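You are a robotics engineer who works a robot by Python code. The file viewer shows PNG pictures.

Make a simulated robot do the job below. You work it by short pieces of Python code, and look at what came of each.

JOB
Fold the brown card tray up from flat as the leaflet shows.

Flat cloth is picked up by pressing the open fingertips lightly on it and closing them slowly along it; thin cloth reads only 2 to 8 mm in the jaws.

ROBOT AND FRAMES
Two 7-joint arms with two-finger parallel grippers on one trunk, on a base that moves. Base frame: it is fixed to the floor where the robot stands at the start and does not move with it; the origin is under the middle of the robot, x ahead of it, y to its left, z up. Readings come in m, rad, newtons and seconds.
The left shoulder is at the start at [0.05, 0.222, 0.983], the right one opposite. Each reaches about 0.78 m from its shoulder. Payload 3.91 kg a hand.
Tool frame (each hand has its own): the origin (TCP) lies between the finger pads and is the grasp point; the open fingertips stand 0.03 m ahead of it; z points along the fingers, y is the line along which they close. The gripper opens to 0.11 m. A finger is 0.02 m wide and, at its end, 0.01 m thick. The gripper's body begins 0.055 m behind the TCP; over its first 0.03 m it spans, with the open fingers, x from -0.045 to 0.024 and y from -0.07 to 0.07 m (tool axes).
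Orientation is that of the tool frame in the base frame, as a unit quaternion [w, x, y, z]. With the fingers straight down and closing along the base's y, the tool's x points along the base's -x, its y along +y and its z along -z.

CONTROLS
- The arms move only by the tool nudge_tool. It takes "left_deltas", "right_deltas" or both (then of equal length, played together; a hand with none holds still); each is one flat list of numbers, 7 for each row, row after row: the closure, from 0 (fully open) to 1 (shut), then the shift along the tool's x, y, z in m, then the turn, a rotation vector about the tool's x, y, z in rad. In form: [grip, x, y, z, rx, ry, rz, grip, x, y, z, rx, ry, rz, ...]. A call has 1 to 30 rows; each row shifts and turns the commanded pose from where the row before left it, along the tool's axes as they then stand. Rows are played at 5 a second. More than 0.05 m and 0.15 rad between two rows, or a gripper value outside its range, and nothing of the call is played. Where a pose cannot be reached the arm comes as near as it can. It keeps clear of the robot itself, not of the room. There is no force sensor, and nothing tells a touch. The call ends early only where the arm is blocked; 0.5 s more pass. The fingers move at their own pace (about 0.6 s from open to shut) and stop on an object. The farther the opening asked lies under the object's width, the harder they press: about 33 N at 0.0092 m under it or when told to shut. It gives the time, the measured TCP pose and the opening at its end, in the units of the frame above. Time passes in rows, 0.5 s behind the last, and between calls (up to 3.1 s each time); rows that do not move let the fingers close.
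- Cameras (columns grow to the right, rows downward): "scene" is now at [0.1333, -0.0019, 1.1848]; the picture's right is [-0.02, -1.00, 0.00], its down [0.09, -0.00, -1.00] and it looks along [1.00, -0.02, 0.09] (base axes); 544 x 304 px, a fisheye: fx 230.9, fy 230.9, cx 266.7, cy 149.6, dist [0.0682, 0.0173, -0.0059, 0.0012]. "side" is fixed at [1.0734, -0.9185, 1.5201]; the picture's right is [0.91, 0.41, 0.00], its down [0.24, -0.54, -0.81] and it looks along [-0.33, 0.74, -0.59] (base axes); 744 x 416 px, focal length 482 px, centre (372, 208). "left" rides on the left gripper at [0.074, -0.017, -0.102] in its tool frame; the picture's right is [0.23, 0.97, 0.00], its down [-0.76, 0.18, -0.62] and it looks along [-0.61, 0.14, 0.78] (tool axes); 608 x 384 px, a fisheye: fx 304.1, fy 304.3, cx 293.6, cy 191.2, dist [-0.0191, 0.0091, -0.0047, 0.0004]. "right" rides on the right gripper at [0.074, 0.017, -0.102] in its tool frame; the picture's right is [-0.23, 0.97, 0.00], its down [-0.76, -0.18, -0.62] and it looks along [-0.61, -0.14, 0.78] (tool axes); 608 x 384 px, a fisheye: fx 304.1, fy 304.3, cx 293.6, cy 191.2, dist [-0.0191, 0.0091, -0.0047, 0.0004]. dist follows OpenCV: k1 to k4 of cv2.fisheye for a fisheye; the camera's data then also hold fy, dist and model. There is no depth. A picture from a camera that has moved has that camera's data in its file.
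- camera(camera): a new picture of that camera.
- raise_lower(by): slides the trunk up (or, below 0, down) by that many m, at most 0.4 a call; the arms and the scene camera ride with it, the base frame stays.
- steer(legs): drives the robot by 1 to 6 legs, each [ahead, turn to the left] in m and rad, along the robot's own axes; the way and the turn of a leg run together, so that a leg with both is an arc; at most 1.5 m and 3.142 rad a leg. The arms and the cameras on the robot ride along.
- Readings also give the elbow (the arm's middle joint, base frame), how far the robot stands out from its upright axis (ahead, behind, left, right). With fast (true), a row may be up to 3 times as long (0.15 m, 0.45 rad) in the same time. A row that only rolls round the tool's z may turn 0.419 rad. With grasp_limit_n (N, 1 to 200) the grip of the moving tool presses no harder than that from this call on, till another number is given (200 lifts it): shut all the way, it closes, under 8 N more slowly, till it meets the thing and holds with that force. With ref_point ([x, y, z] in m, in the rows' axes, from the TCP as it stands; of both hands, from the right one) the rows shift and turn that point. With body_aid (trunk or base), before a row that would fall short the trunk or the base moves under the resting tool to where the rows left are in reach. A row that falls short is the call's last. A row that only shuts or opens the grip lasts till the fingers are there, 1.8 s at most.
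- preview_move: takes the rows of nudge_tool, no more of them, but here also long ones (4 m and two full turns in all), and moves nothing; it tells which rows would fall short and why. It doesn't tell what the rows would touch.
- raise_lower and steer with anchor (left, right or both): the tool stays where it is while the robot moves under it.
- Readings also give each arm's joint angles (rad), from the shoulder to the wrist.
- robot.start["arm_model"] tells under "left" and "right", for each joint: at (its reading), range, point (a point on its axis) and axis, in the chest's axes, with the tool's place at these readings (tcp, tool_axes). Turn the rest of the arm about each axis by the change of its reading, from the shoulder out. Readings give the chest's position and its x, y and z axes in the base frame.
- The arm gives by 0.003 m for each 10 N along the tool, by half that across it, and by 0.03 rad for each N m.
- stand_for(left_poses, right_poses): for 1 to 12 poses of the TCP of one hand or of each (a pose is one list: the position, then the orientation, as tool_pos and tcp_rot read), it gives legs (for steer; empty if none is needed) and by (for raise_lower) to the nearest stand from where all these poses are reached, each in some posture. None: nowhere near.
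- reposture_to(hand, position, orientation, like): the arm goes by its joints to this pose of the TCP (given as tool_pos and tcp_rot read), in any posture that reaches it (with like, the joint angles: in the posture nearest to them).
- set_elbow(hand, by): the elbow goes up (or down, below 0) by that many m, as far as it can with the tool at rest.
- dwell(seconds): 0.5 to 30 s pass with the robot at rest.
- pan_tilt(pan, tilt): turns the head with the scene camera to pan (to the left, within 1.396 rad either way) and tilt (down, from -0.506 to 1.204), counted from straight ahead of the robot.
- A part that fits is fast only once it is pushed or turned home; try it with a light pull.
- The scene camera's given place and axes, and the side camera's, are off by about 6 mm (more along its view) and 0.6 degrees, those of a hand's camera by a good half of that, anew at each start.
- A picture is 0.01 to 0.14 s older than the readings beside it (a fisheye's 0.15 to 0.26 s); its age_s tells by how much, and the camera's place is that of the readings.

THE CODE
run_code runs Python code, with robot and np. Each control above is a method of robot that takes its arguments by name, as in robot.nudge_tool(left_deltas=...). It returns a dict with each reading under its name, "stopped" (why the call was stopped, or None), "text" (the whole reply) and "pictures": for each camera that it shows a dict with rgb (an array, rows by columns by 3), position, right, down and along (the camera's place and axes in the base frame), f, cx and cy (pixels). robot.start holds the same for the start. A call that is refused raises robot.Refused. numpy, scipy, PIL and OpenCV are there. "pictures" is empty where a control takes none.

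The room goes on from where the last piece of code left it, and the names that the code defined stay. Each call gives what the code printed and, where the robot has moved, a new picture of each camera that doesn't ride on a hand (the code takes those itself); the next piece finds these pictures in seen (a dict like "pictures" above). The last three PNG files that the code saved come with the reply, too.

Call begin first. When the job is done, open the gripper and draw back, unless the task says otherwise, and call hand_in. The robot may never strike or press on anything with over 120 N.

Request:
begin()

```text
The code runs in /workdir/runs/start0.
t: 0.0
left_tool_pos: [0.364, 0.1747, 1.1285]
left_tcp_rot: [0.002, 0.0, 1.0, 0.0]
left_gripper_width: 0.1102
left_joint angles: [2.489, 0.607, -1.719, 1.464, -0.833, 2.011, -2.171]
left_elbow: [0.2119, 0.3743, 1.1862]
right_tool_pos: [0.3024, -0.1596, 1.1097]
right_tcp_rot: [0.0, 0.0, 1.0, 0.0]
right_gripper_width: 0.1098
right_joint angles: [2.41, 0.695, -1.494, 1.735, -0.768, 2.011, -1.885]
right_elbow: [0.2098, -0.3969, 1.1644]
trunk travel left (down, up): [-0.225, 0.257]
robot x, y, heading: [0.002, -0.0015, -0.001]
stands out: [0.411, 0.293, 0.443, 0.46]
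chest position: [-0.0003, 0.0004, 0.9825]
chest axes: [[1.0, 0.0, 0.0], [0.0, 1.0, 0.0], [0.0, 0.0, 1.0]]
head pan, tilt: [-0.021, -0.087]
at 0 s; pictures: scene, side
```

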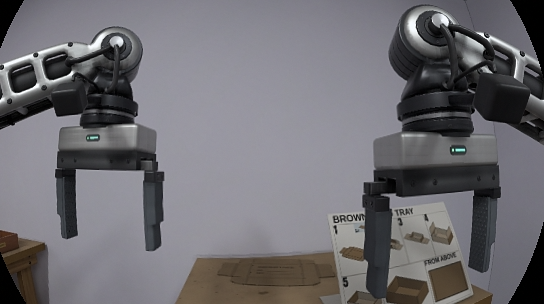

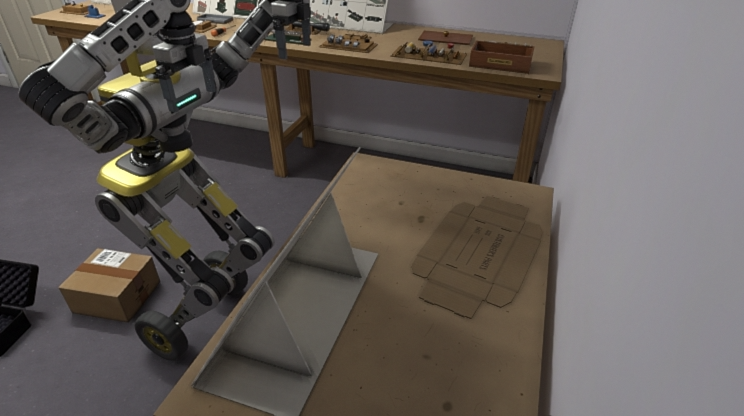

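```python
from PIL import Image
import cv2, json
print(robot.start.keys())
print(robot.start['arm_model'])
r=robot.pan_tilt(pan=-0.3,tilt=0.5)
print(r['text'])
def save(p,name,s=2):
    im=Image.fromarray(p['rgb'])
    im=im.resize((int(im.width*s),int(im.height*s)),Image.LANCZOS); im.save(name)
p=robot.camera(camera='scene')['pictures']['scene']; save(p,'a.png',3)
print({k:v for k,v in p.items() if k!='rgb'})
p=robot.camera(camera='right')['pictures']['right']; save(p,'b.png',2)
p=robot.camera(camera='left')['pictures']['left']; save(p,'c.png',2)
```

```text
dict_keys(['stopped', 'text', 't', 'left_tool_pos', 'left_tcp_rot', 'left_gripper_width', 'left_joint angles', 'left_elbow', 'right_tool_pos', 'right_tcp_rot', 'right_gripper_width', 'right_joint angles', 'right_elbow', 'trunk travel left (down, up)', 'robot x, y, heading', 'stands out', 'chest position', 'chest axes', 'head pan, tilt', 'pictures', 'arm_model'])
{'left': {'at': [2.48832, 0.6079, -1.71932, 1.46451, -0.832, 2.00992, -2.17119], 'range': [[-1.15192, 2.96706], [-0.40143, 2.56563], [-2.56563, 2.56563], [0.03491, 2.51327], [-2.86234, 2.86234], [-2.00713, 2.00713], [-3.00197, 3.00197]], 'point': [[0.05, 0.1578, 0.0], [0.05, 0.2222, 0.0], [0.0945, 0.2732, 0.0582], [0.2077, 0.376, 0.2012], [0.2637, 0.3202, 0.2526], [0.3638, 0.174, 0.336], [0.3639, 0.174, 0.281]], 'axis': [[0.0, -1.0, 0.0], [-0.7941, 0.0, 0.6078], [-0.4989, -0.5711, -0.6519], [0.7341, 0.1214, -0.6682], [-0.5111, 0.7466, -0.4258], [0.8249, 0.5653, 0.0011], [-0.0013, 0.0, 1.0]], 'slides': [False, False, False, False, False, False, False], 'tcp': [0.3641, 0.174, 0.146], 'tool_axes': [[-1.0, -0.0003, -0.0013], [-0.0003, 1.0, 0.0], [0.0013, 0.0, -1.0]]}, 'right': {'at': [2.4103, 0.69377, -1.49383, 1.73521, -0.76847, 2.00992, -1.88461], 'range': [[-1.15192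, 2.96706], [-0.40143, 2.56563], [-2.56563, 2.56563], [0.03491, 2.51327], [-2.86234, 2.86234], [-2.00713, 2.00713], [-3.00197, 3.00197]], 'point': [[0.05, -0.1578, 0.0], [0.05, -0.2222, 0.0], [0.0958, -0.2793, 0.0511], [0.2102, -0.3972, 0.1808], [0.2473, -0.328, 0.233], [0.302, -0.1594, 0.3163], [0.302, -0.1594, 0.2613]], 'axis': [[0.0, -1.0, 0.0], [0.7443, 0.0, -0.6678], [0.5134, -0.6395, 0.5723], [-0.775, -0.0592, 0.6292], [0.2795, 0.8608, 0.4252], [-0.9511, 0.3088, 0.0001], [-0.0001, 0.0001, -1.0]], 'slides': [False, False, False, False, False, False, False], 'tcp': [0.302, -0.1594, 0.1263], 'tool_axes': [[-1.0, 0.0001, 0.0001], [0.0001, 1.0, 0.0001], [-0.0001, 0.0001, -1.0]]}}
t: 1.4
left_tool_pos: [0.364, 0.1747, 1.1285]
left_tcp_rot: [0.002, 0.0, 1.0, 0.0]
left_gripper_width: 0.1102
left_joint angles: [2.489, 0.607, -1.719, 1.464, -0.833, 2.011, -2.171]
left_elbow: [0.2119, 0.3743, 1.1862]
right_tool_pos: [0.3024, -0.1596, 1.1097]
right_tcp_rot: [0.0, 0.0, 1.0, 0.0]
right_gripper_width: 0.1098
right_joint angles: [2.41, 0.695, -1.494, 1.735, -0.768, 2.011, -1.885]
right_elbow: [0.2098, -0.3969, 1.1644]
trunk travel left (down, up): [-0.225, 0.257]
robot x, y, heading: [0.002, -0.0015, -0.001]
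stands out: [0.411, 0.293, 0.443, 0.46]
chest position: [-0.0003, 0.0004, 0.9825]
chest axes: [[1.0, 0.0, 0.0], [0.0, 1.0, 0.0], [0.0, 0.0, 1.0]]
head pan, tilt: [-0.298, 0.497]
{'position': array([ 0.1319, -0.0283,  1.1277]), 'right': array([-0.2947, -0.9556,  0.    ]), 'down': array([-0.456 ,  0.1406, -0.8788]), 'along': array([ 0.8398, -0.259 , -0.4772]), 'f': 230.9, 'cx': 266.7, 'cy': 149.6, 'fy': 230.9, 'dist': array([ 0.0682,  0.0173, -0.0059,  0.0012]), 'model': 'fisheye', 'age_s': 0.186}
at 1 s; pictures: scene, side, a.png, b.png, c.png
```

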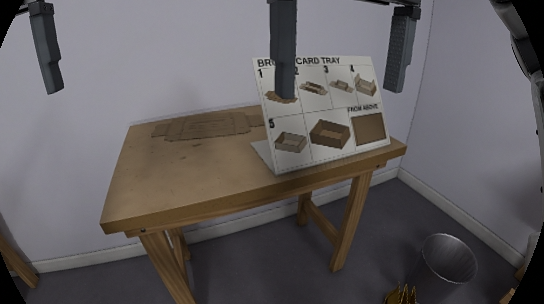

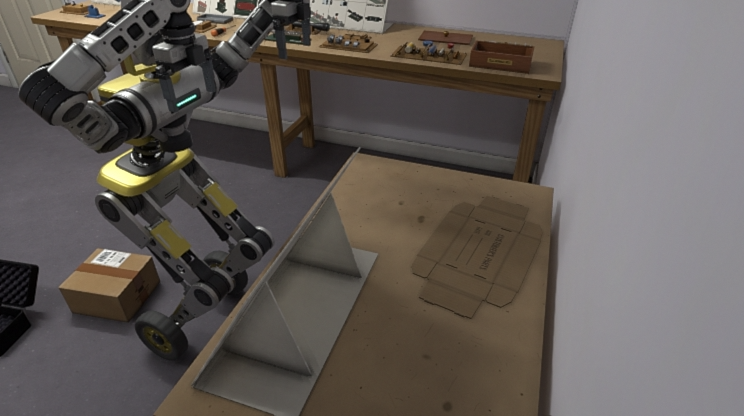

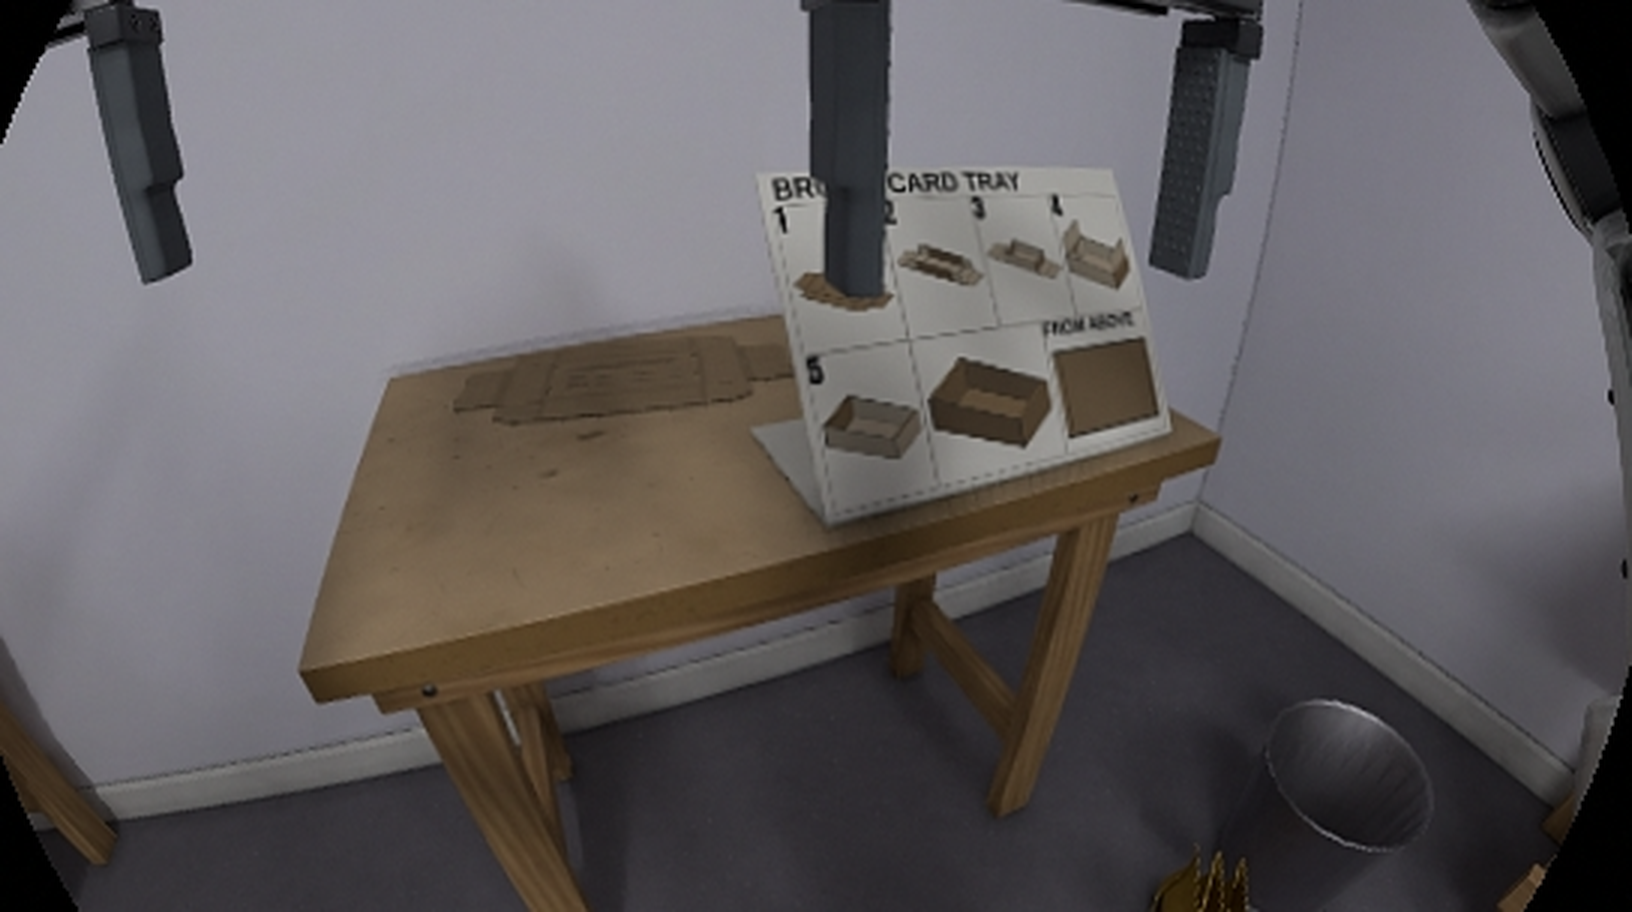

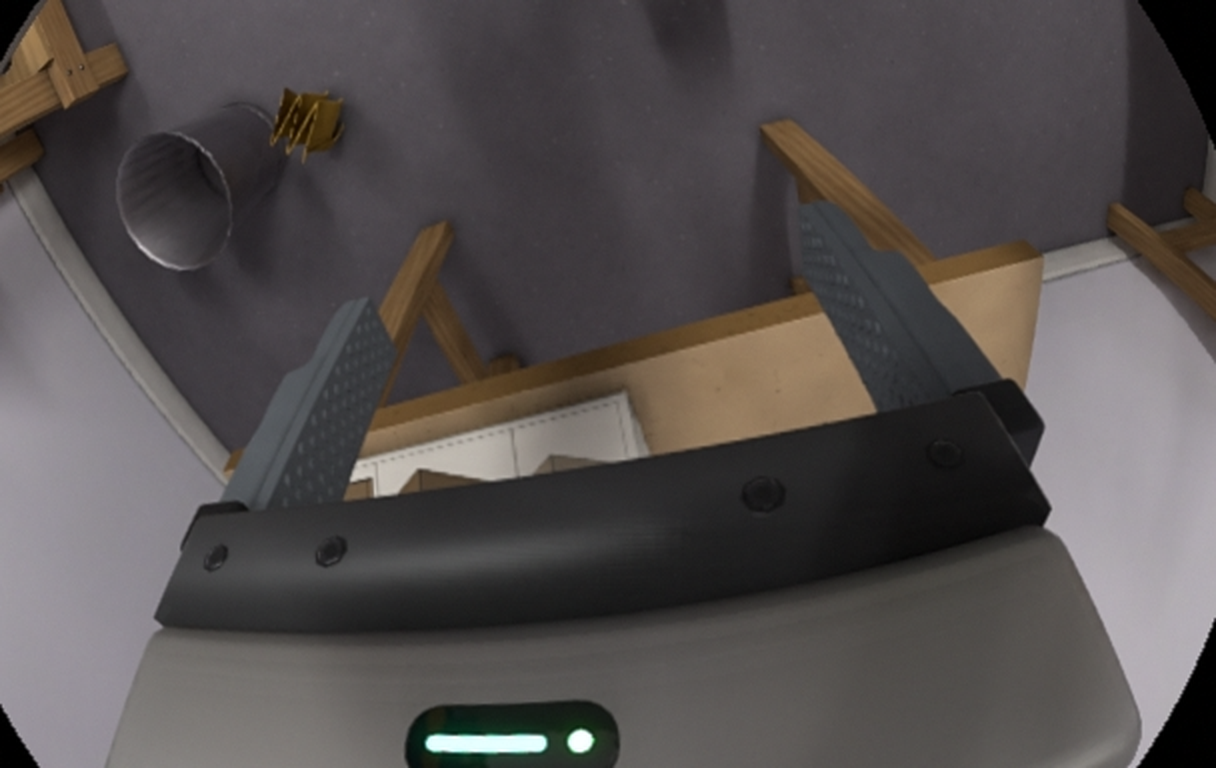

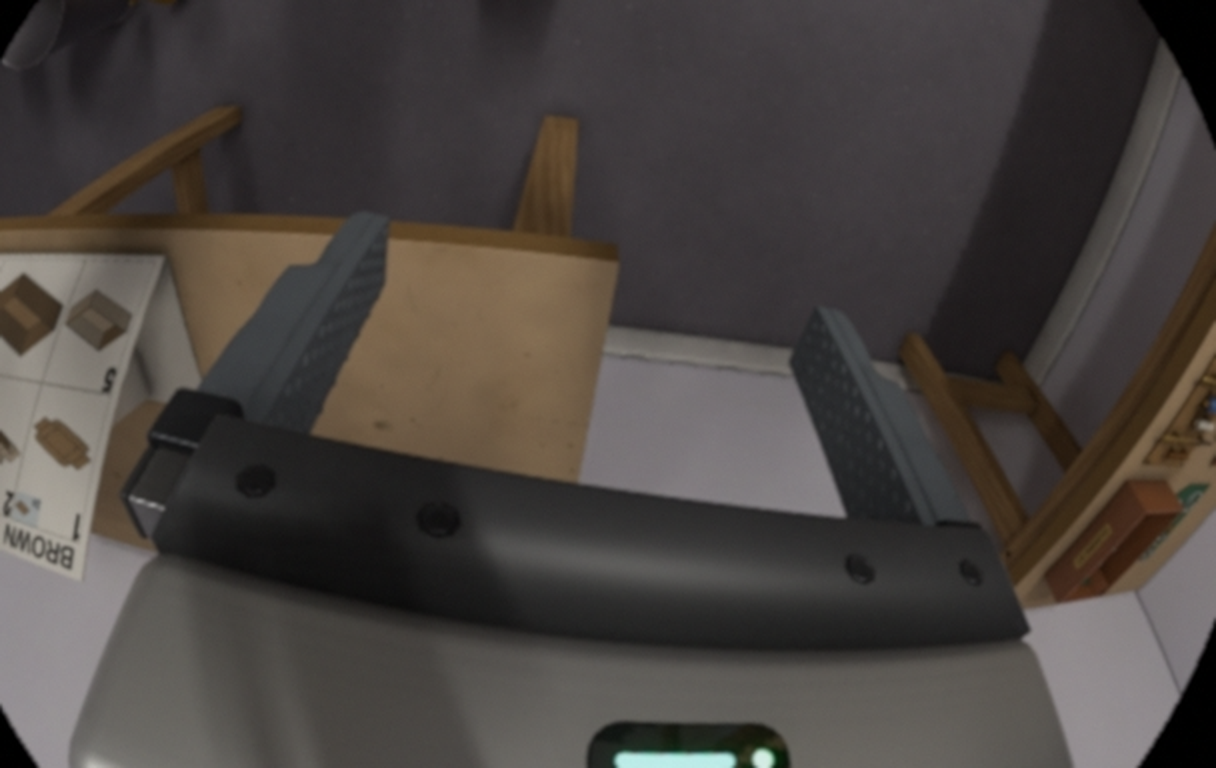

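```python
from scipy.spatial.transform import Rotation as Rot, Slerp
from PIL import ImageDraw
np.set_printoptions(precision=4,suppress=True)
def ray(p,u,v):
    if p.get('model')=='fisheye':
        K=np.array([[p['f'],0,p['cx']],[0,p['fy'],p['cy']],[0,0,1.]])
        xd=(u-p['cx'])/p['f']; yd=(v-p['cy'])/p['fy']; td=np.hypot(xd,yd); k=p['dist']; t=td
        for i in range(30): t=td/(1+k[0]*t**2+k[1]*t**4+k[2]*t**6+k[3]*t**8)
        d=np.array([xd/td*np.sin(t),yd/td*np.sin(t),np.cos(t)]) if td>1e-9 else np.array([0,0,1.])
    else:
        d=np.array([(u-p['cx'])/p['f'],(v-p['cy'])/p['f'],1.])
    w=d[0]*np.array(p['right'])+d[1]*np.array(p['down'])+d[2]*np.array(p['along'])
    return np.array(p['position'],float),w/np.linalg.norm(w)
def proj(p,X):
    X=np.atleast_2d(np.array(X,float))-np.array(p['position'])
    M=np.array([p['right'],p['down'],p['along']],float)
    c=X@np.linalg.inv(M)
    if p.get('model')=='fisheye':
        rr=np.hypot(c[:,0],c[:,1])+1e-12; t=np.arctan2(rr,c[:,2]); k=p['dist']
        td=t*(1+k[0]*t**2+k[1]*t**4+k[2]*t**6+k[3]*t**8)
        o=np.stack([p['cx']+p['f']*td*c[:,0]/rr,p['cy']+p['fy']*td*c[:,1]/rr],1)
    else:
        o=np.stack([p['cx']+p['f']*c[:,0]/c[:,2],p['cy']+p['f']*c[:,1]/c[:,2]],1)
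    return o
def onz(p,u,v,z):
    o,d=ray(p,u,v); return o+d*(z-o[2])/d[2]
def tri(*obs):
    A=np.zeros((3,3));b=np.zeros(3);rs=[]
    for p,u,v in obs:
        o,d=ray(p,u,v);M=np.eye(3)-np.outer(d,d);A+=M;b+=M@o;rs.append((o,M))
    X=np.linalg.solve(A,b); return X,[round(float(np.linalg.norm(M@(X-o))),4) for o,M in rs]
def cam(n): return robot.camera(camera=n)['pictures'][n]
sc=cam('scene'); sd=cam('side')
print('far left corner',tri((sc,391/3,379/3),(sd,553,188)))
print('near left corner',tri((sc,300/3,670/3),(sd,358,153)))
print('leaflet top left',tri((sc,756/3,173/3),(sd,359,148)))
print('leaflet base left back',tri((sc,751/3,428/3),(sd,378,253)))
print('blank',tri((sc,454/3,411/3),(sd,484,197)))
def crop(p,box,name,s=4):
    im=Image.fromarray(p['rgb']).crop(box); im=im.resize((int(im.width*s),int(im.height*s)),Image.LANCZOS); im.save(name)
crop(sd,(390,180,570,330),'a.png',6)
```

```text
far left corner (array([1.0754, 0.2751, 0.7964]), [0.0007, 0.0007])
near left corner (array([0.5109, 0.2278, 0.7952]), [0.0022, 0.0022])
leaflet top left (array([ 0.711 , -0.1704,  1.0637]), [0.003, 0.003])
leaflet base left back (array([ 0.7536, -0.1693,  0.8052]), [0.0026, 0.0026])
blank (array([0.9156, 0.1569, 0.7989]), [0.0033, 0.0033])
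at 1 s; pictures: a.png
```

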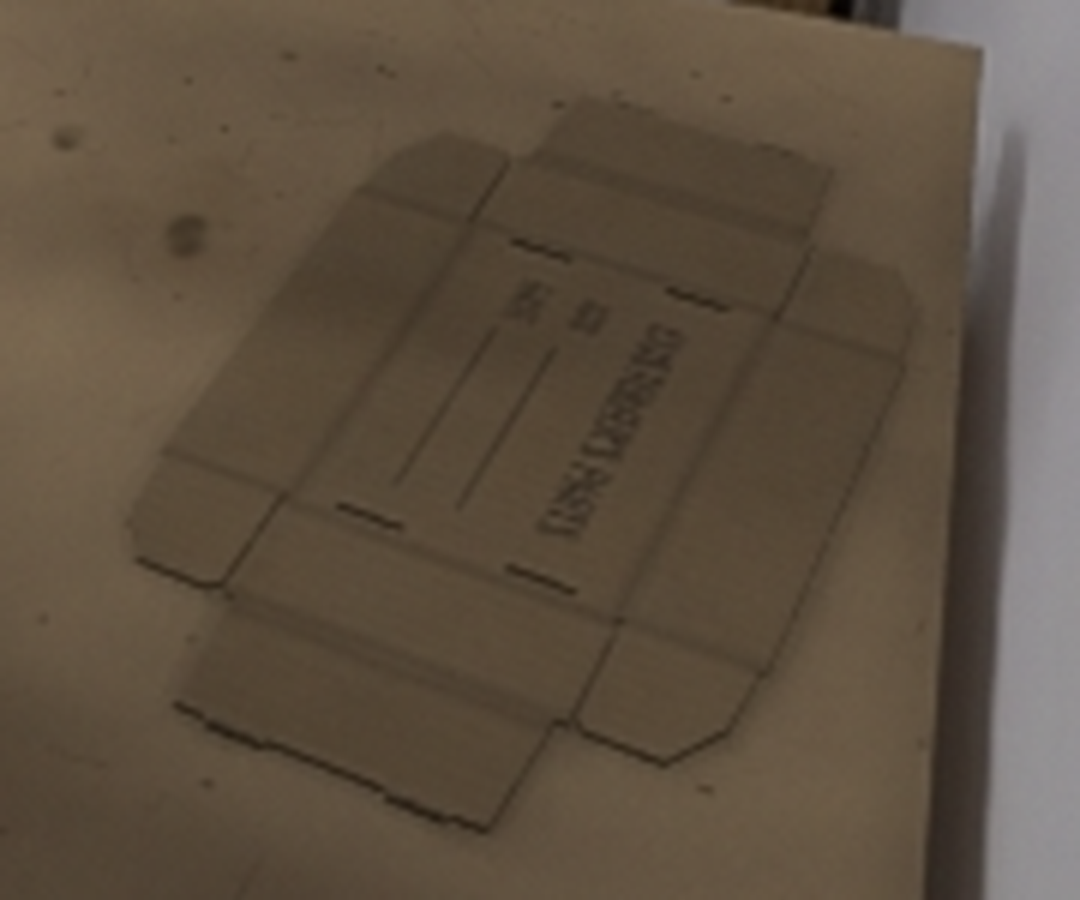

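```python
def q2R(q): return Rot.from_quat([q[1],q[2],q[3],q[0]])
def R2q(R):
    q=R.as_quat(); return [float(q[3]),float(q[0]),float(q[1]),float(q[2])]
S={'last':r}
def meas(h,r=None):
    r=r or S['last']; return np.array(r[h+'_tool_pos'],float),q2R(r[h+'_tcp_rot'])
CMD={h:meas(h) for h in('left','right')}
GR={'left':0.,'right':0.}
def sync(h=None):
    for k in ([h] if h else ['left','right']): CMD[k]=meas(k)
def frame(z,y=None,x=None):
    z=np.array(z,float);z/=np.linalg.norm(z)
    if y is not None:
        y=np.array(y,float);y=y-z*(y@z);y/=np.linalg.norm(y);x=np.cross(y,z)
    else:
        x=np.array(x,float);x=x-z*(x@z);x/=np.linalg.norm(x);y=np.cross(z,x)
    return Rot.from_matrix(np.stack([x,y,z],1))
def interp(p0,R0,p1,R1,n):
    dr=(R0.inv()*R1).as_rotvec()
    return [(p0+(p1-p0)*i/n,R0*Rot.from_rotvec(dr*i/n)) for i in range(1,n+1)]
def nsteps(p0,R0,p1,R1,v,w):
    return max(1,int(np.ceil(max(np.linalg.norm(p1-p0)/v,(R0.inv()*R1).magnitude()/w)-1e-6)))
def torows(h,poses,grips):
    p,R=CMD[h];rows=[]
    for (p1,R1),g in zip(poses,grips):
        rows.append([float(g)]+[float(a) for a in R.inv().apply(p1-p)]+[float(a) for a in (R.inv()*R1).as_rotvec()]);p,R=p1,R1
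    return rows
def status(hs=('left','right')):
    r=S['last']
    for h in hs:
        p,R=meas(h)
        print(h,'pos',p,'err mm',np.round((p-CMD[h][0])*1000,1),'rot err',np.round((R*CMD[h][1].inv()).as_rotvec(),3),'w',r[h+'_gripper_width'],'q',np.round(r[h+'_joint angles'],2))
def play(P,G=None,quiet=False,**kw):
    # P: {hand:[(p,R),...]}
    n=len(list(P.values())[0]); G=G or {}
    GG={h:(G[h] if h in G and hasattr(G[h],'__len__') else [G.get(h,GR[h])]*n) for h in P}
    for i in range(0,n,30):
        a={h+'_deltas':sum(torows(h,P[h][i:i+30],GG[h][i:i+30]),[]) for h in P}
        r=robot.nudge_tool(**a,**kw); S['last']=r
        for h in P: CMD[h]=P[h][i:i+30][-1]; GR[h]=GG[h][i:i+30][-1]
        if r['stopped']:
            print('STOPPED',r['stopped']); status(P.keys())
            for h in P: sync(h)
            return False
    if not quiet: status(P.keys())
    return True
def path(h,wps,v=0.03,w=0.12):
    p,R=CMD[h];out=[]
    for p1,R1 in wps:
        p1=p if p1 is None else np.array(p1,float); R1=R if R1 is None else R1
        out+=interp(p,R,p1,R1,nsteps(p,R,p1,R1,v,w));p,R=p1,R1
    return out
def go(h,p=None,R=None,g=None,v=0.03,w=0.12,**kw):
    return play({h:path(h,[(p,R)],v,w)},{h:GR[h] if g is None else g},**kw)
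def prev(h,wps):
    poses=path(h,wps,0.1,0.3)
    r=robot.preview_move(**{h+'_deltas':sum(torows(h,poses,[GR[h]]*len(poses)),[])}); return r['text']
Rl=frame([np.cos(.45),0,-np.sin(.45)],y=[0,1,0])
print(prev('right',[([0.50,-0.36,1.08],Rl)]))
```

```text
every row is in reach
at 1 s; pictures: scene, side
```

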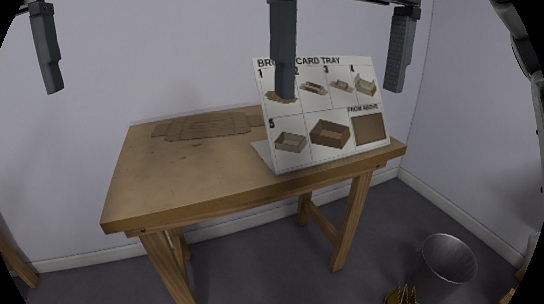

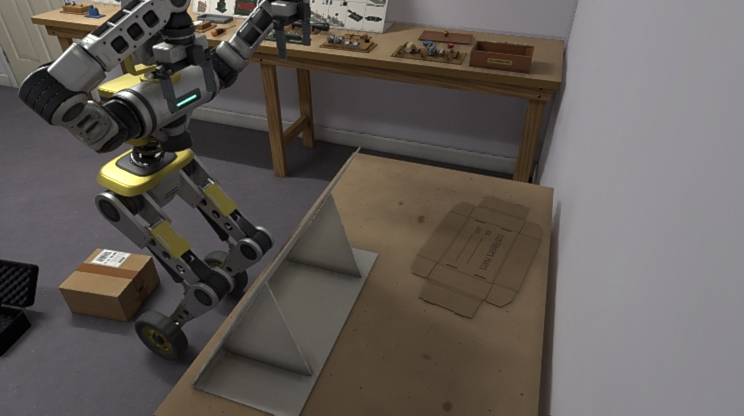

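```python
Rl=frame([np.cos(.8),0,-np.sin(.8)],y=[0,1,0])
go('right',[0.50,-0.38,1.05],Rl)
p=cam('right'); Image.fromarray(p['rgb']).rotate(180).resize((1520,960),Image.LANCZOS).save('a.png')
```

```text
right pos [ 0.4999 -0.3796  1.0496] err mm [-0.1  0.4 -0.4] rot err [-0.005  0.005  0.002] w 0.1098 q [ 2.25  1.24 -1.7   1.73 -1.64  1.36 -2.64]
at 4 s; pictures: scene, side, a.png
```

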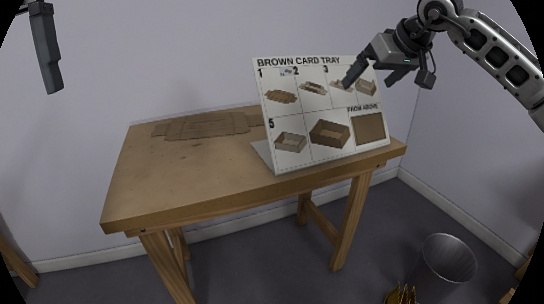

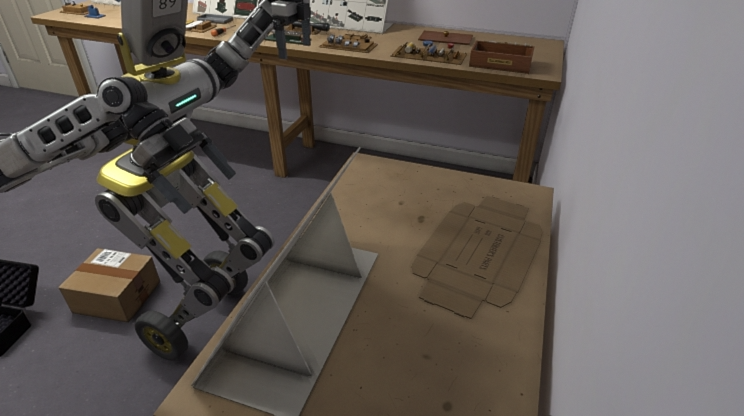

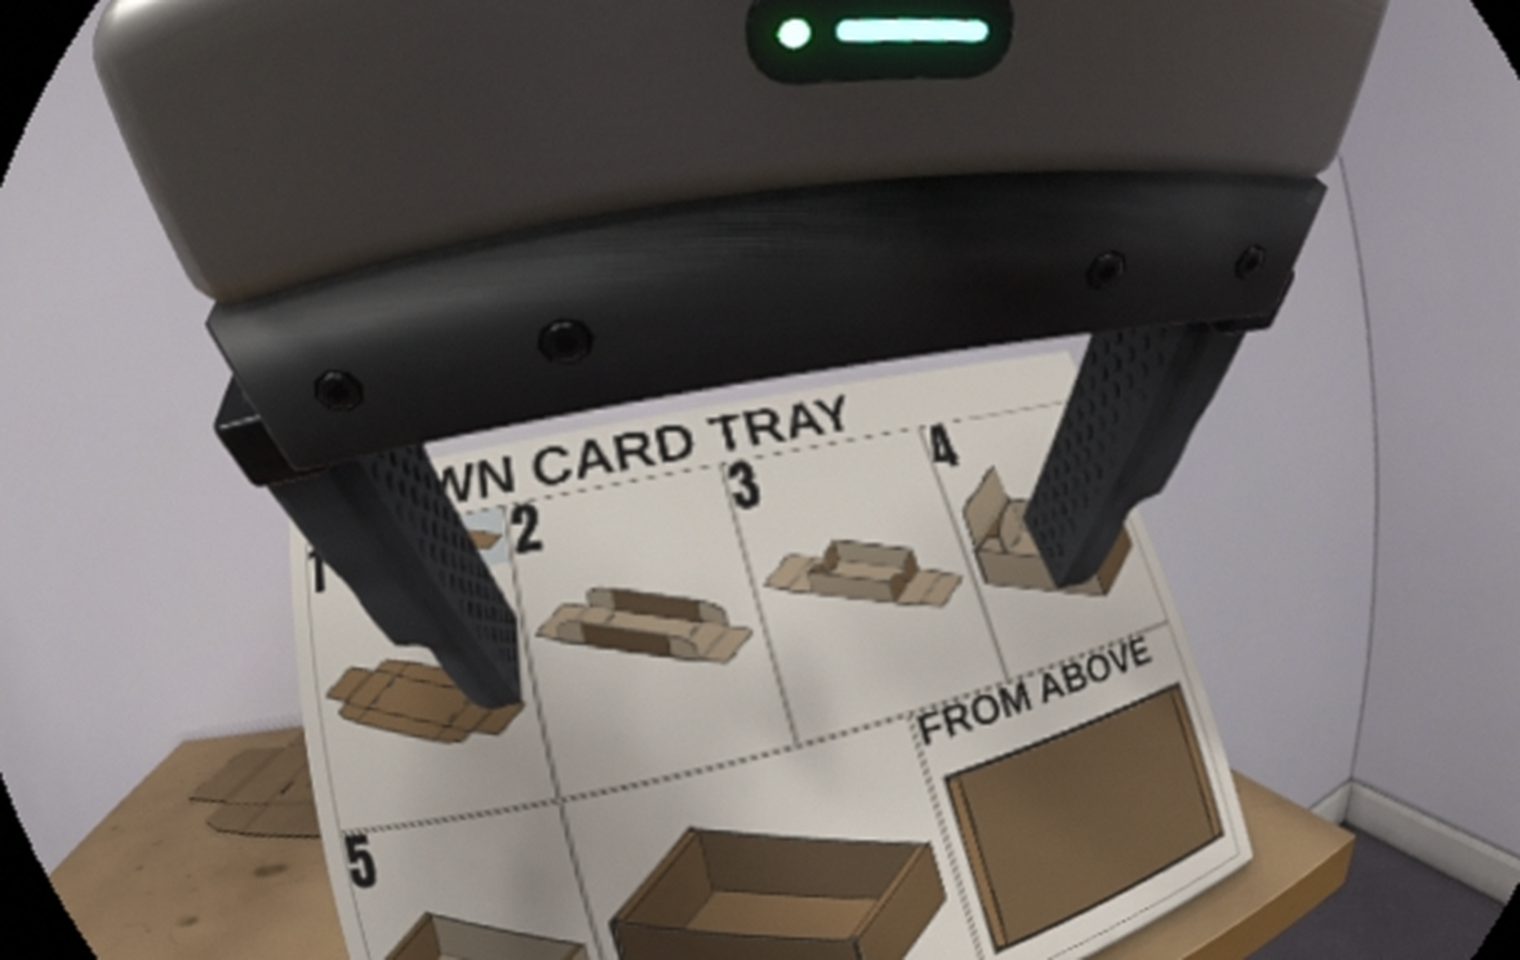

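```python
print(onz(sc,828/3,525/3,0.8),onz(sc,1171/3,432/3,0.8),onz(sd,195,387,0.8))
def snap(h,name,s=2.5,rot=180):
    p=cam(h); Image.fromarray(p['rgb']).rotate(rot).resize((int(608*s),int(384*s)),Image.LANCZOS).save(name); return p
go('right',[0.58,-0.27,1.05],Rl); L1=snap('right','a.png')
go('right',[0.58,-0.47,1.05],Rl); L2=snap('right','b.png')
go('right',[0.52,-0.33,0.94],Rl); L3=snap('right','c.png')
```

```text
[ 0.5756 -0.1893  0.8   ] [ 0.6233 -0.6173  0.8   ] [ 0.606  -0.6044  0.8   ]
right pos [ 0.5801 -0.2683  1.0488] err mm [ 0.1  1.7 -1.2] rot err [-0.002  0.006 -0.001] w 0.1098 q [ 2.16  0.84 -1.74  1.53 -1.68  1.27 -2.43]
right pos [ 0.5784 -0.4614  1.0487] err mm [-1.6  8.6 -1.3] rot err [ 0.001  0.002 -0.002] w 0.1098 q [ 2.13  1.08 -1.7   1.2  -1.55  1.24 -3.01]
right pos [ 0.5194 -0.3196  0.9405] err mm [-0.6 10.4  0.5] rot err [-0.003  0.002 -0.008] w 0.1098 q [ 2.    1.22 -1.76  1.95 -1.89  1.16 -2.33]
at 9 s; pictures: scene, side, a.png, b.png, c.png
```

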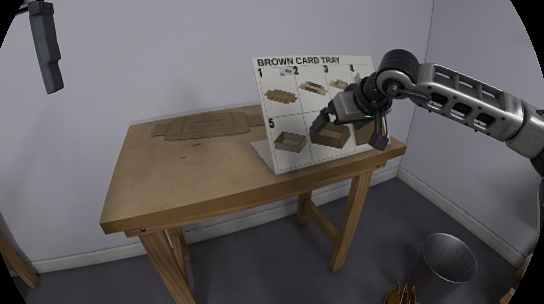

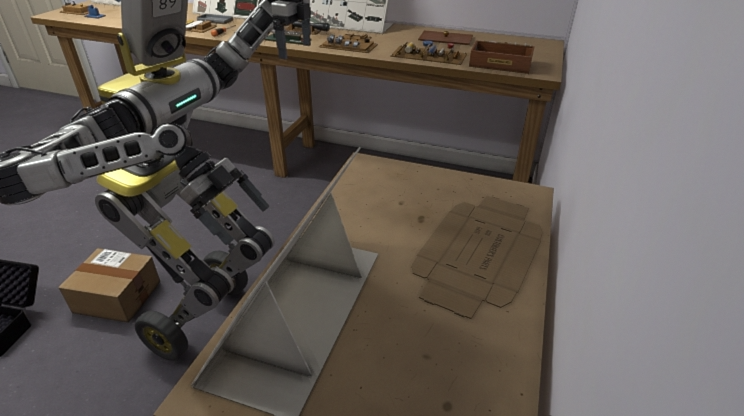

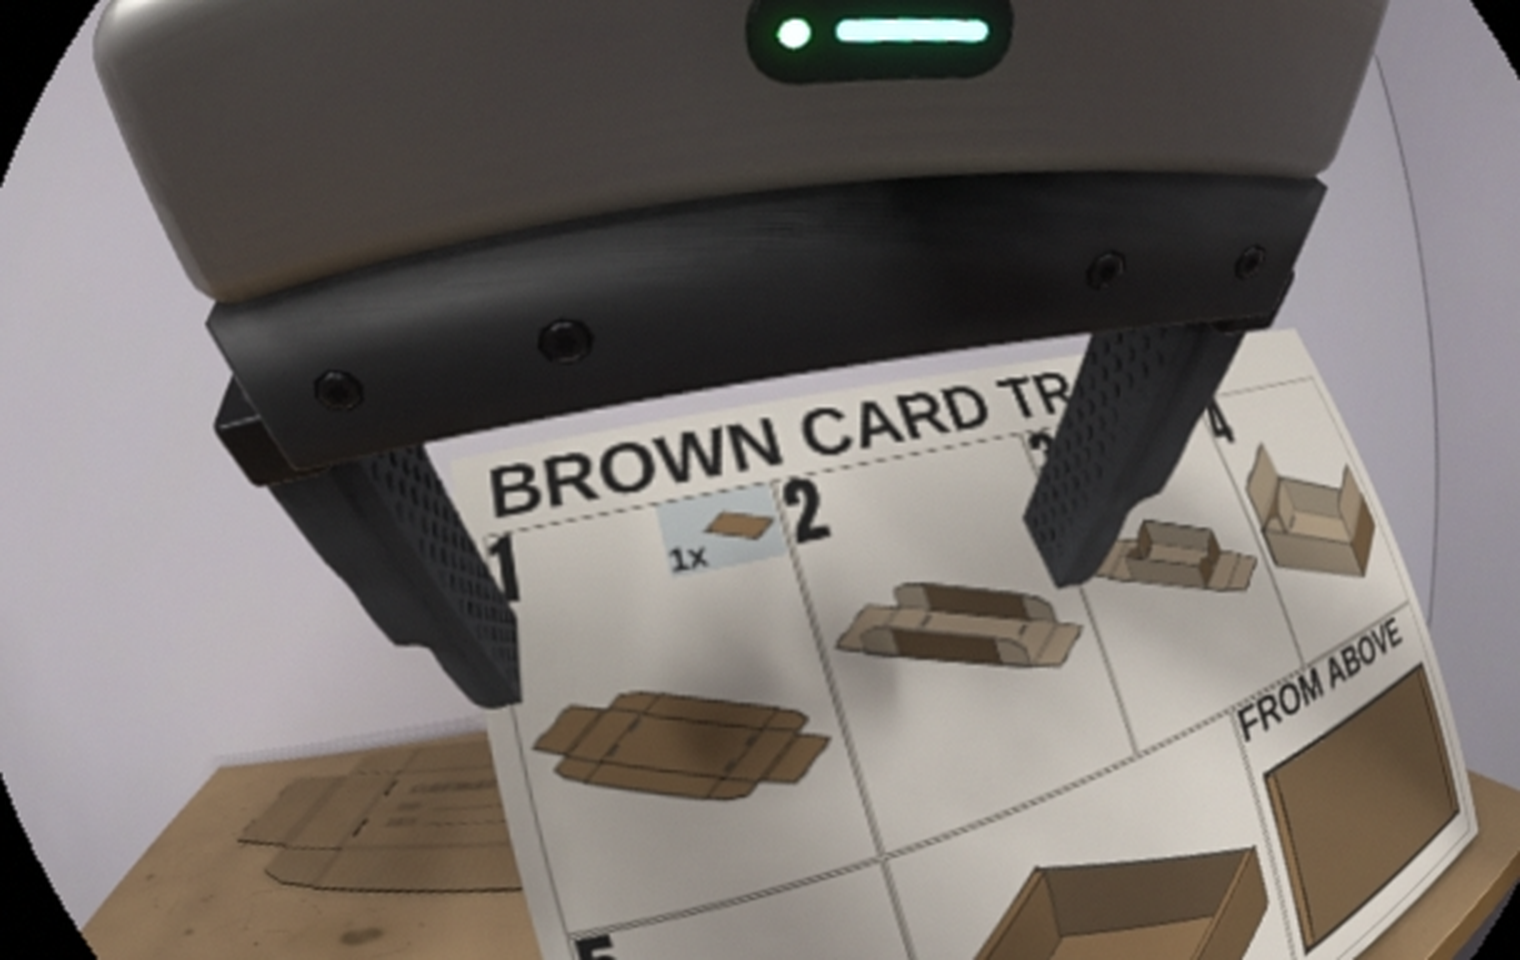

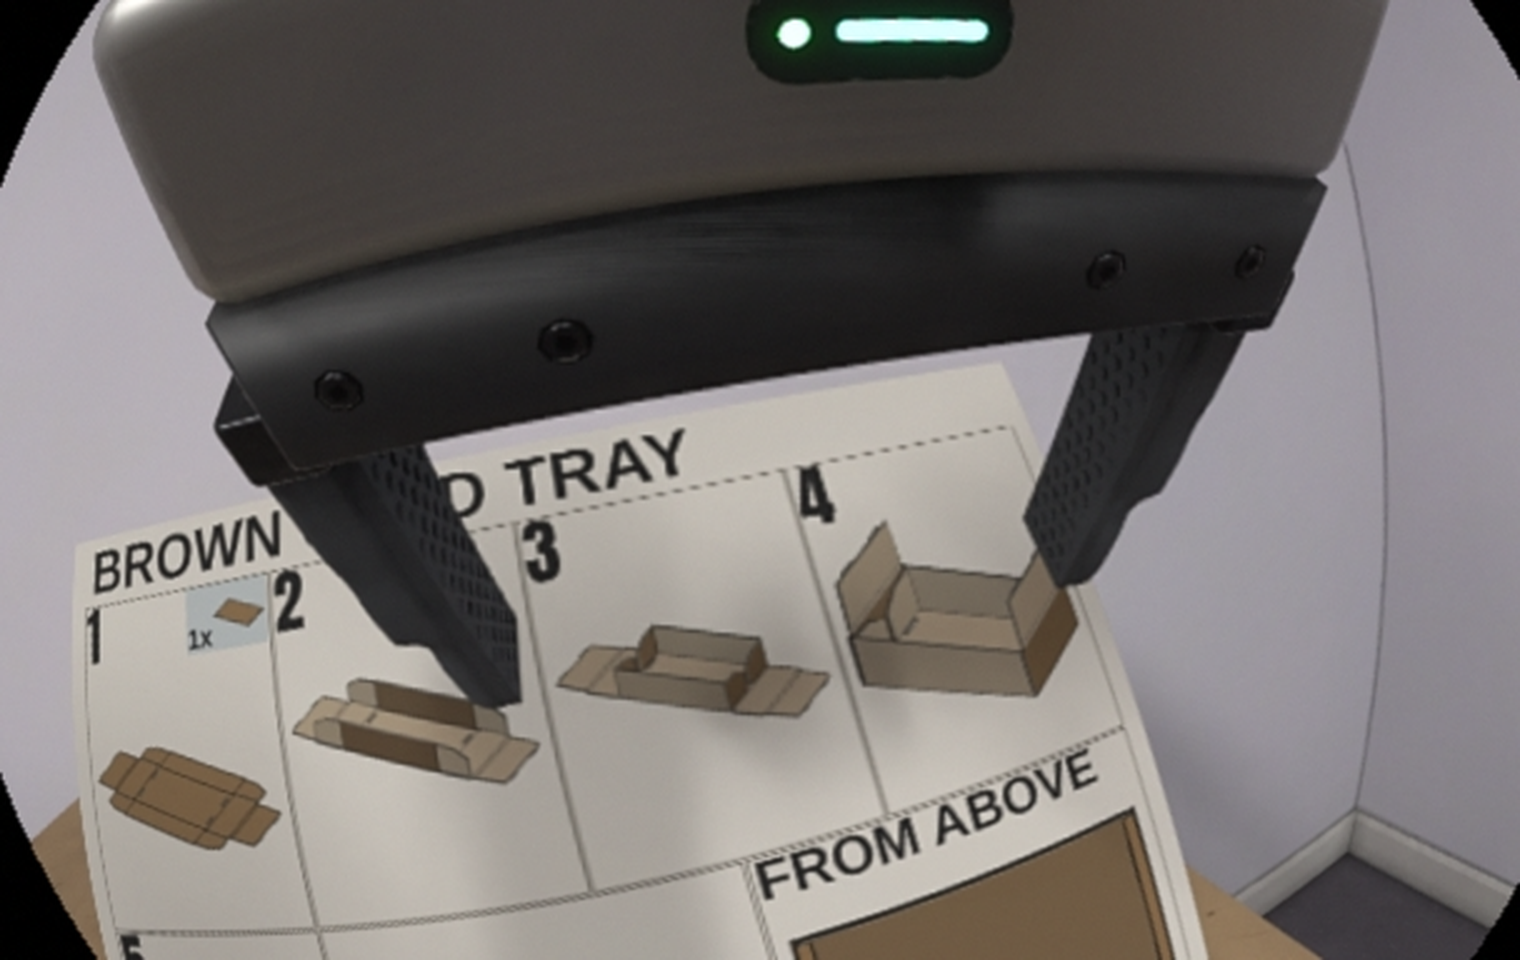

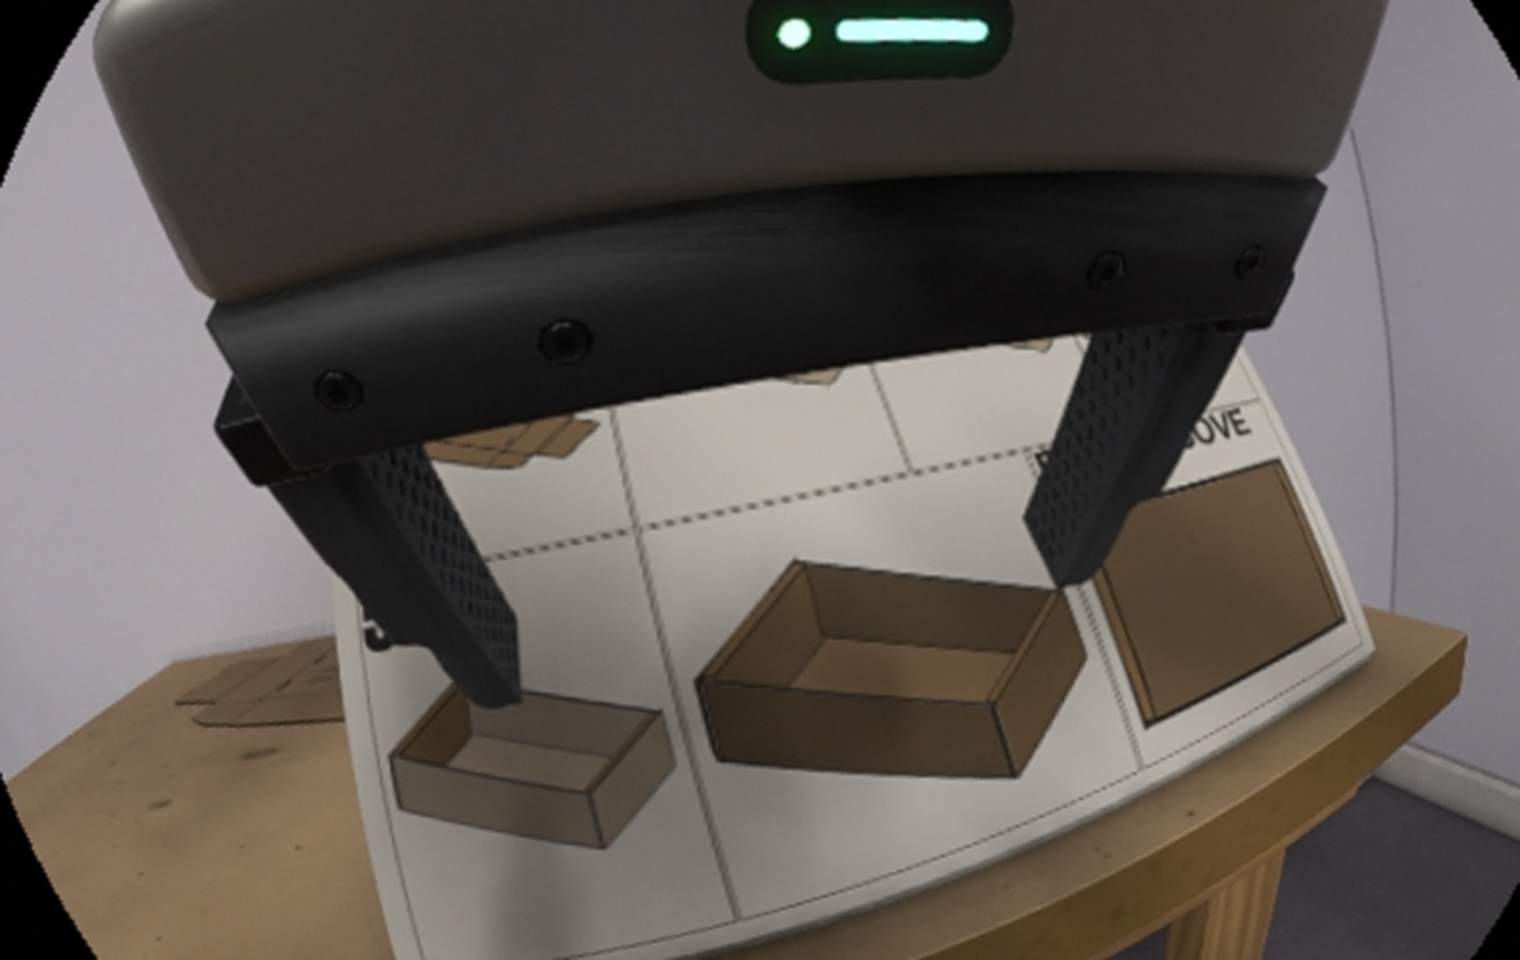

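```python
print(S['last']['text'])
sync()
Rd=frame([0,0,-1],y=[0,1,0])
go('right',[0.40,-0.25,1.10],Rl)
for i in range(3):
    go('right',[0.40,-0.25,1.12],Rl); go('right',[0.40,-0.25,1.10],Rl)
pts={'b1':(475,218),'b2':(778,320),'b3':(620,620),'b4':(285,495),'w1':(358,186),'w2':(905,362),'w3':(768,675),'w4':(163,452),'f1':(575,97),'f2':(835,170),'f3':(490,830),'f4':(172,705),'e1':(512,155),'e4':(222,585),'e3':(578,722),'e2':(815,248)}
PP={k:onz(sd,390+u/6-.5,180+v/6-.5,0.799) for k,(u,v) in pts.items()}
for k in PP: print(k,PP[k])
D=lambda a,b:round(np.linalg.norm(PP[a]-PP[b]),4)
print(D('b1','b2'),D('b2','b3'),D('b3','b4'),D('b4','b1'),D('b1','w1'),D('b3','w3'),D('f1','f4'),D('f1','f2'),D('b4','e4'))
```

```text
t: 9.0
left_tool_pos: [0.364, 0.1747, 1.1285]
left_tcp_rot: [0.002, 0.0, 1.0, 0.0]
left_gripper_width: 0.1102
left_joint angles: [2.489, 0.607, -1.719, 1.464, -0.833, 2.011, -2.171]
left_elbow: [0.2075, 0.3748, 1.1825]
right_tool_pos: [0.5194, -0.3196, 0.9405]
right_tcp_rot: [0.375, 0.003, 0.927, -0.003]
right_gripper_width: 0.1098
right_joint angles: [2.0, 1.215, -1.758, 1.946, -1.892, 1.157, -2.325]
right_elbow: [0.1651, -0.4922, 1.0303]
right joints allow a turn about the tool's z of: [5.411, -0.698]
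trunk travel left (down, up): [-0.225, 0.257]
robot x, y, heading: [0.002, -0.0015, -0.001]
stands out: [0.547, 0.293, 0.443, 0.559]
chest position: [-0.0004, -0.0006, 0.9834]
chest axes: [[1.0, 0.0, 0.0], [0.0, 1.0, 0.0], [0.0, 0.0, 1.0]]
head pan, tilt: [-0.298, 0.497]
right pos [ 0.3969 -0.2541  1.0965] err mm [-3.1 -4.1 -3.5] rot err [-0.002  0.    -0.001] w 0.1098 q [ 2.38  1.1  -1.51  2.07 -1.51  1.65 -2.17]
right pos [ 0.3986 -0.2512  1.1166] err mm [-1.4 -1.2 -3.4] rot err [-0.001  0.     0.002] w 0.1098 q [ 2.4   1.06 -1.49  2.   -1.48  1.68 -2.19]
right pos [ 0.397  -0.2498  1.0987] err mm [-3.   0.2 -1.3] rot err [-0.001 -0.001  0.002] w 0.1098 q [ 2.37  1.1  -1.5   2.07 -1.51  1.65 -2.16]
right pos [ 0.3976 -0.2511  1.1179] err mm [-2.4 -1.1 -2.1] rot err [-0.002  0.002 -0.001] w 0.1098 q [ 2.42  1.06 -1.5   2.   -1.48  1.67 -2.19]
right pos [ 0.3984 -0.25    1.0978] err mm [-1.6  0.  -2.2] rot err [ 0.    -0.002  0.   ] w 0.1098 q [ 2.38  1.09 -1.51  2.07 -1.51  1.65 -2.16]
right pos [ 0.3995 -0.2505  1.118 ] err mm [-0.5 -0.5 -2. ] rot err [0.001 0.002 0.003] w 0.1098 q [ 2.4   1.06 -1.49  2.   -1.48  1.68 -2.19]
right pos [ 0.4    -0.2519  1.0973] err mm [ 0.  -1.9 -2.7] rot err [ 0.    -0.002  0.   ] w 0.1098 q [ 2.37  1.1  -1.5   2.07 -1.51  1.65 -2.17]
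b1 [0.9004 0.0539 0.799 ]
b2 [1.0274 0.0374 0.799 ]
b3 [ 1.0077 -0.1539  0.799 ]
b4 [ 0.881  -0.1403  0.799 ]
w1 [0.8496 0.0557 0.799 ]
w2 [1.0772 0.0313 0.799 ]
w3 [ 1.0598 -0.1594  0.799 ]
w4 [ 0.832  -0.1363  0.799 ]
f1 [0.9173 0.1585 0.799 ]
f2 [1.0308 0.1497 0.799 ]
f3 [ 0.9908 -0.2656  0.799 ]
f4 [ 0.8785 -0.256   0.799 ]
e1 [0.9031 0.1042 0.799 ]
e4 [ 0.8752 -0.1944  0.799 ]
e3 [ 1.0056 -0.2075  0.799 ]
e2 [1.0326 0.091  0.799 ]
0.1281 0.1923 0.1275 0.1952 0.0508 0.0524 0.4164 0.1139 0.0544
at 15 s; pictures: scene, side
```

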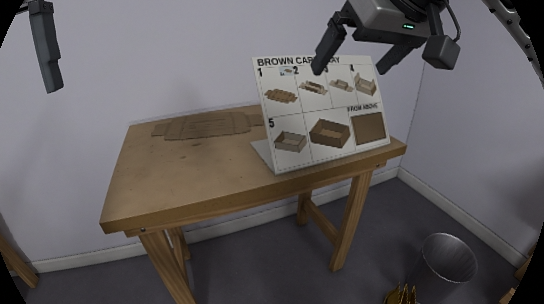

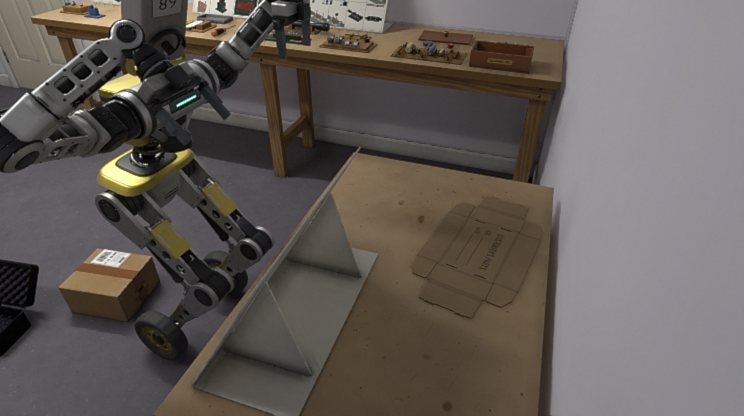

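```python
import time
for nm,(u,v) in {'bench leg1':(280,177),'wheelR':(162,358),'wheelL':(228,303),'box1':(68,313),'box2':(128,322),'box3':(160,287),'case':(30,325)}.items(): print(nm,onz(sd,u,v,0))
print('bench corner',onz(sd,562,80,0.8),onz(sd,240,50,0.8))
r=robot.pan_tilt(pan=0.8,tilt=0.7); S['last']=r; V1=cam('scene'); save(V1,'a.png',2.5)
r=robot.pan_tilt(pan=0.0,tilt=1.1); S['last']=r; V2=cam('scene'); save(V2,'b.png',2.5)
crop(sd,(40,100,340,380),'c.png',3.5)
```

```text
bench leg1 [-0.4035  1.0484  0.    ]
wheelR [-0.1098 -0.2095  0.    ]
wheelL [-0.0578  0.1168  0.    ]
box1 [-0.6254 -0.1987  0.    ]
box2 [-0.3622 -0.1327  0.    ]
box3 [-0.3884  0.071   0.    ]
case [-0.7096 -0.3057  0.    ]
bench corner [1.0049 1.0905 0.8   ] [-0.3984  0.8677  0.8   ]
at 18 s; pictures: scene, side, a.png, b.png, c.png
```

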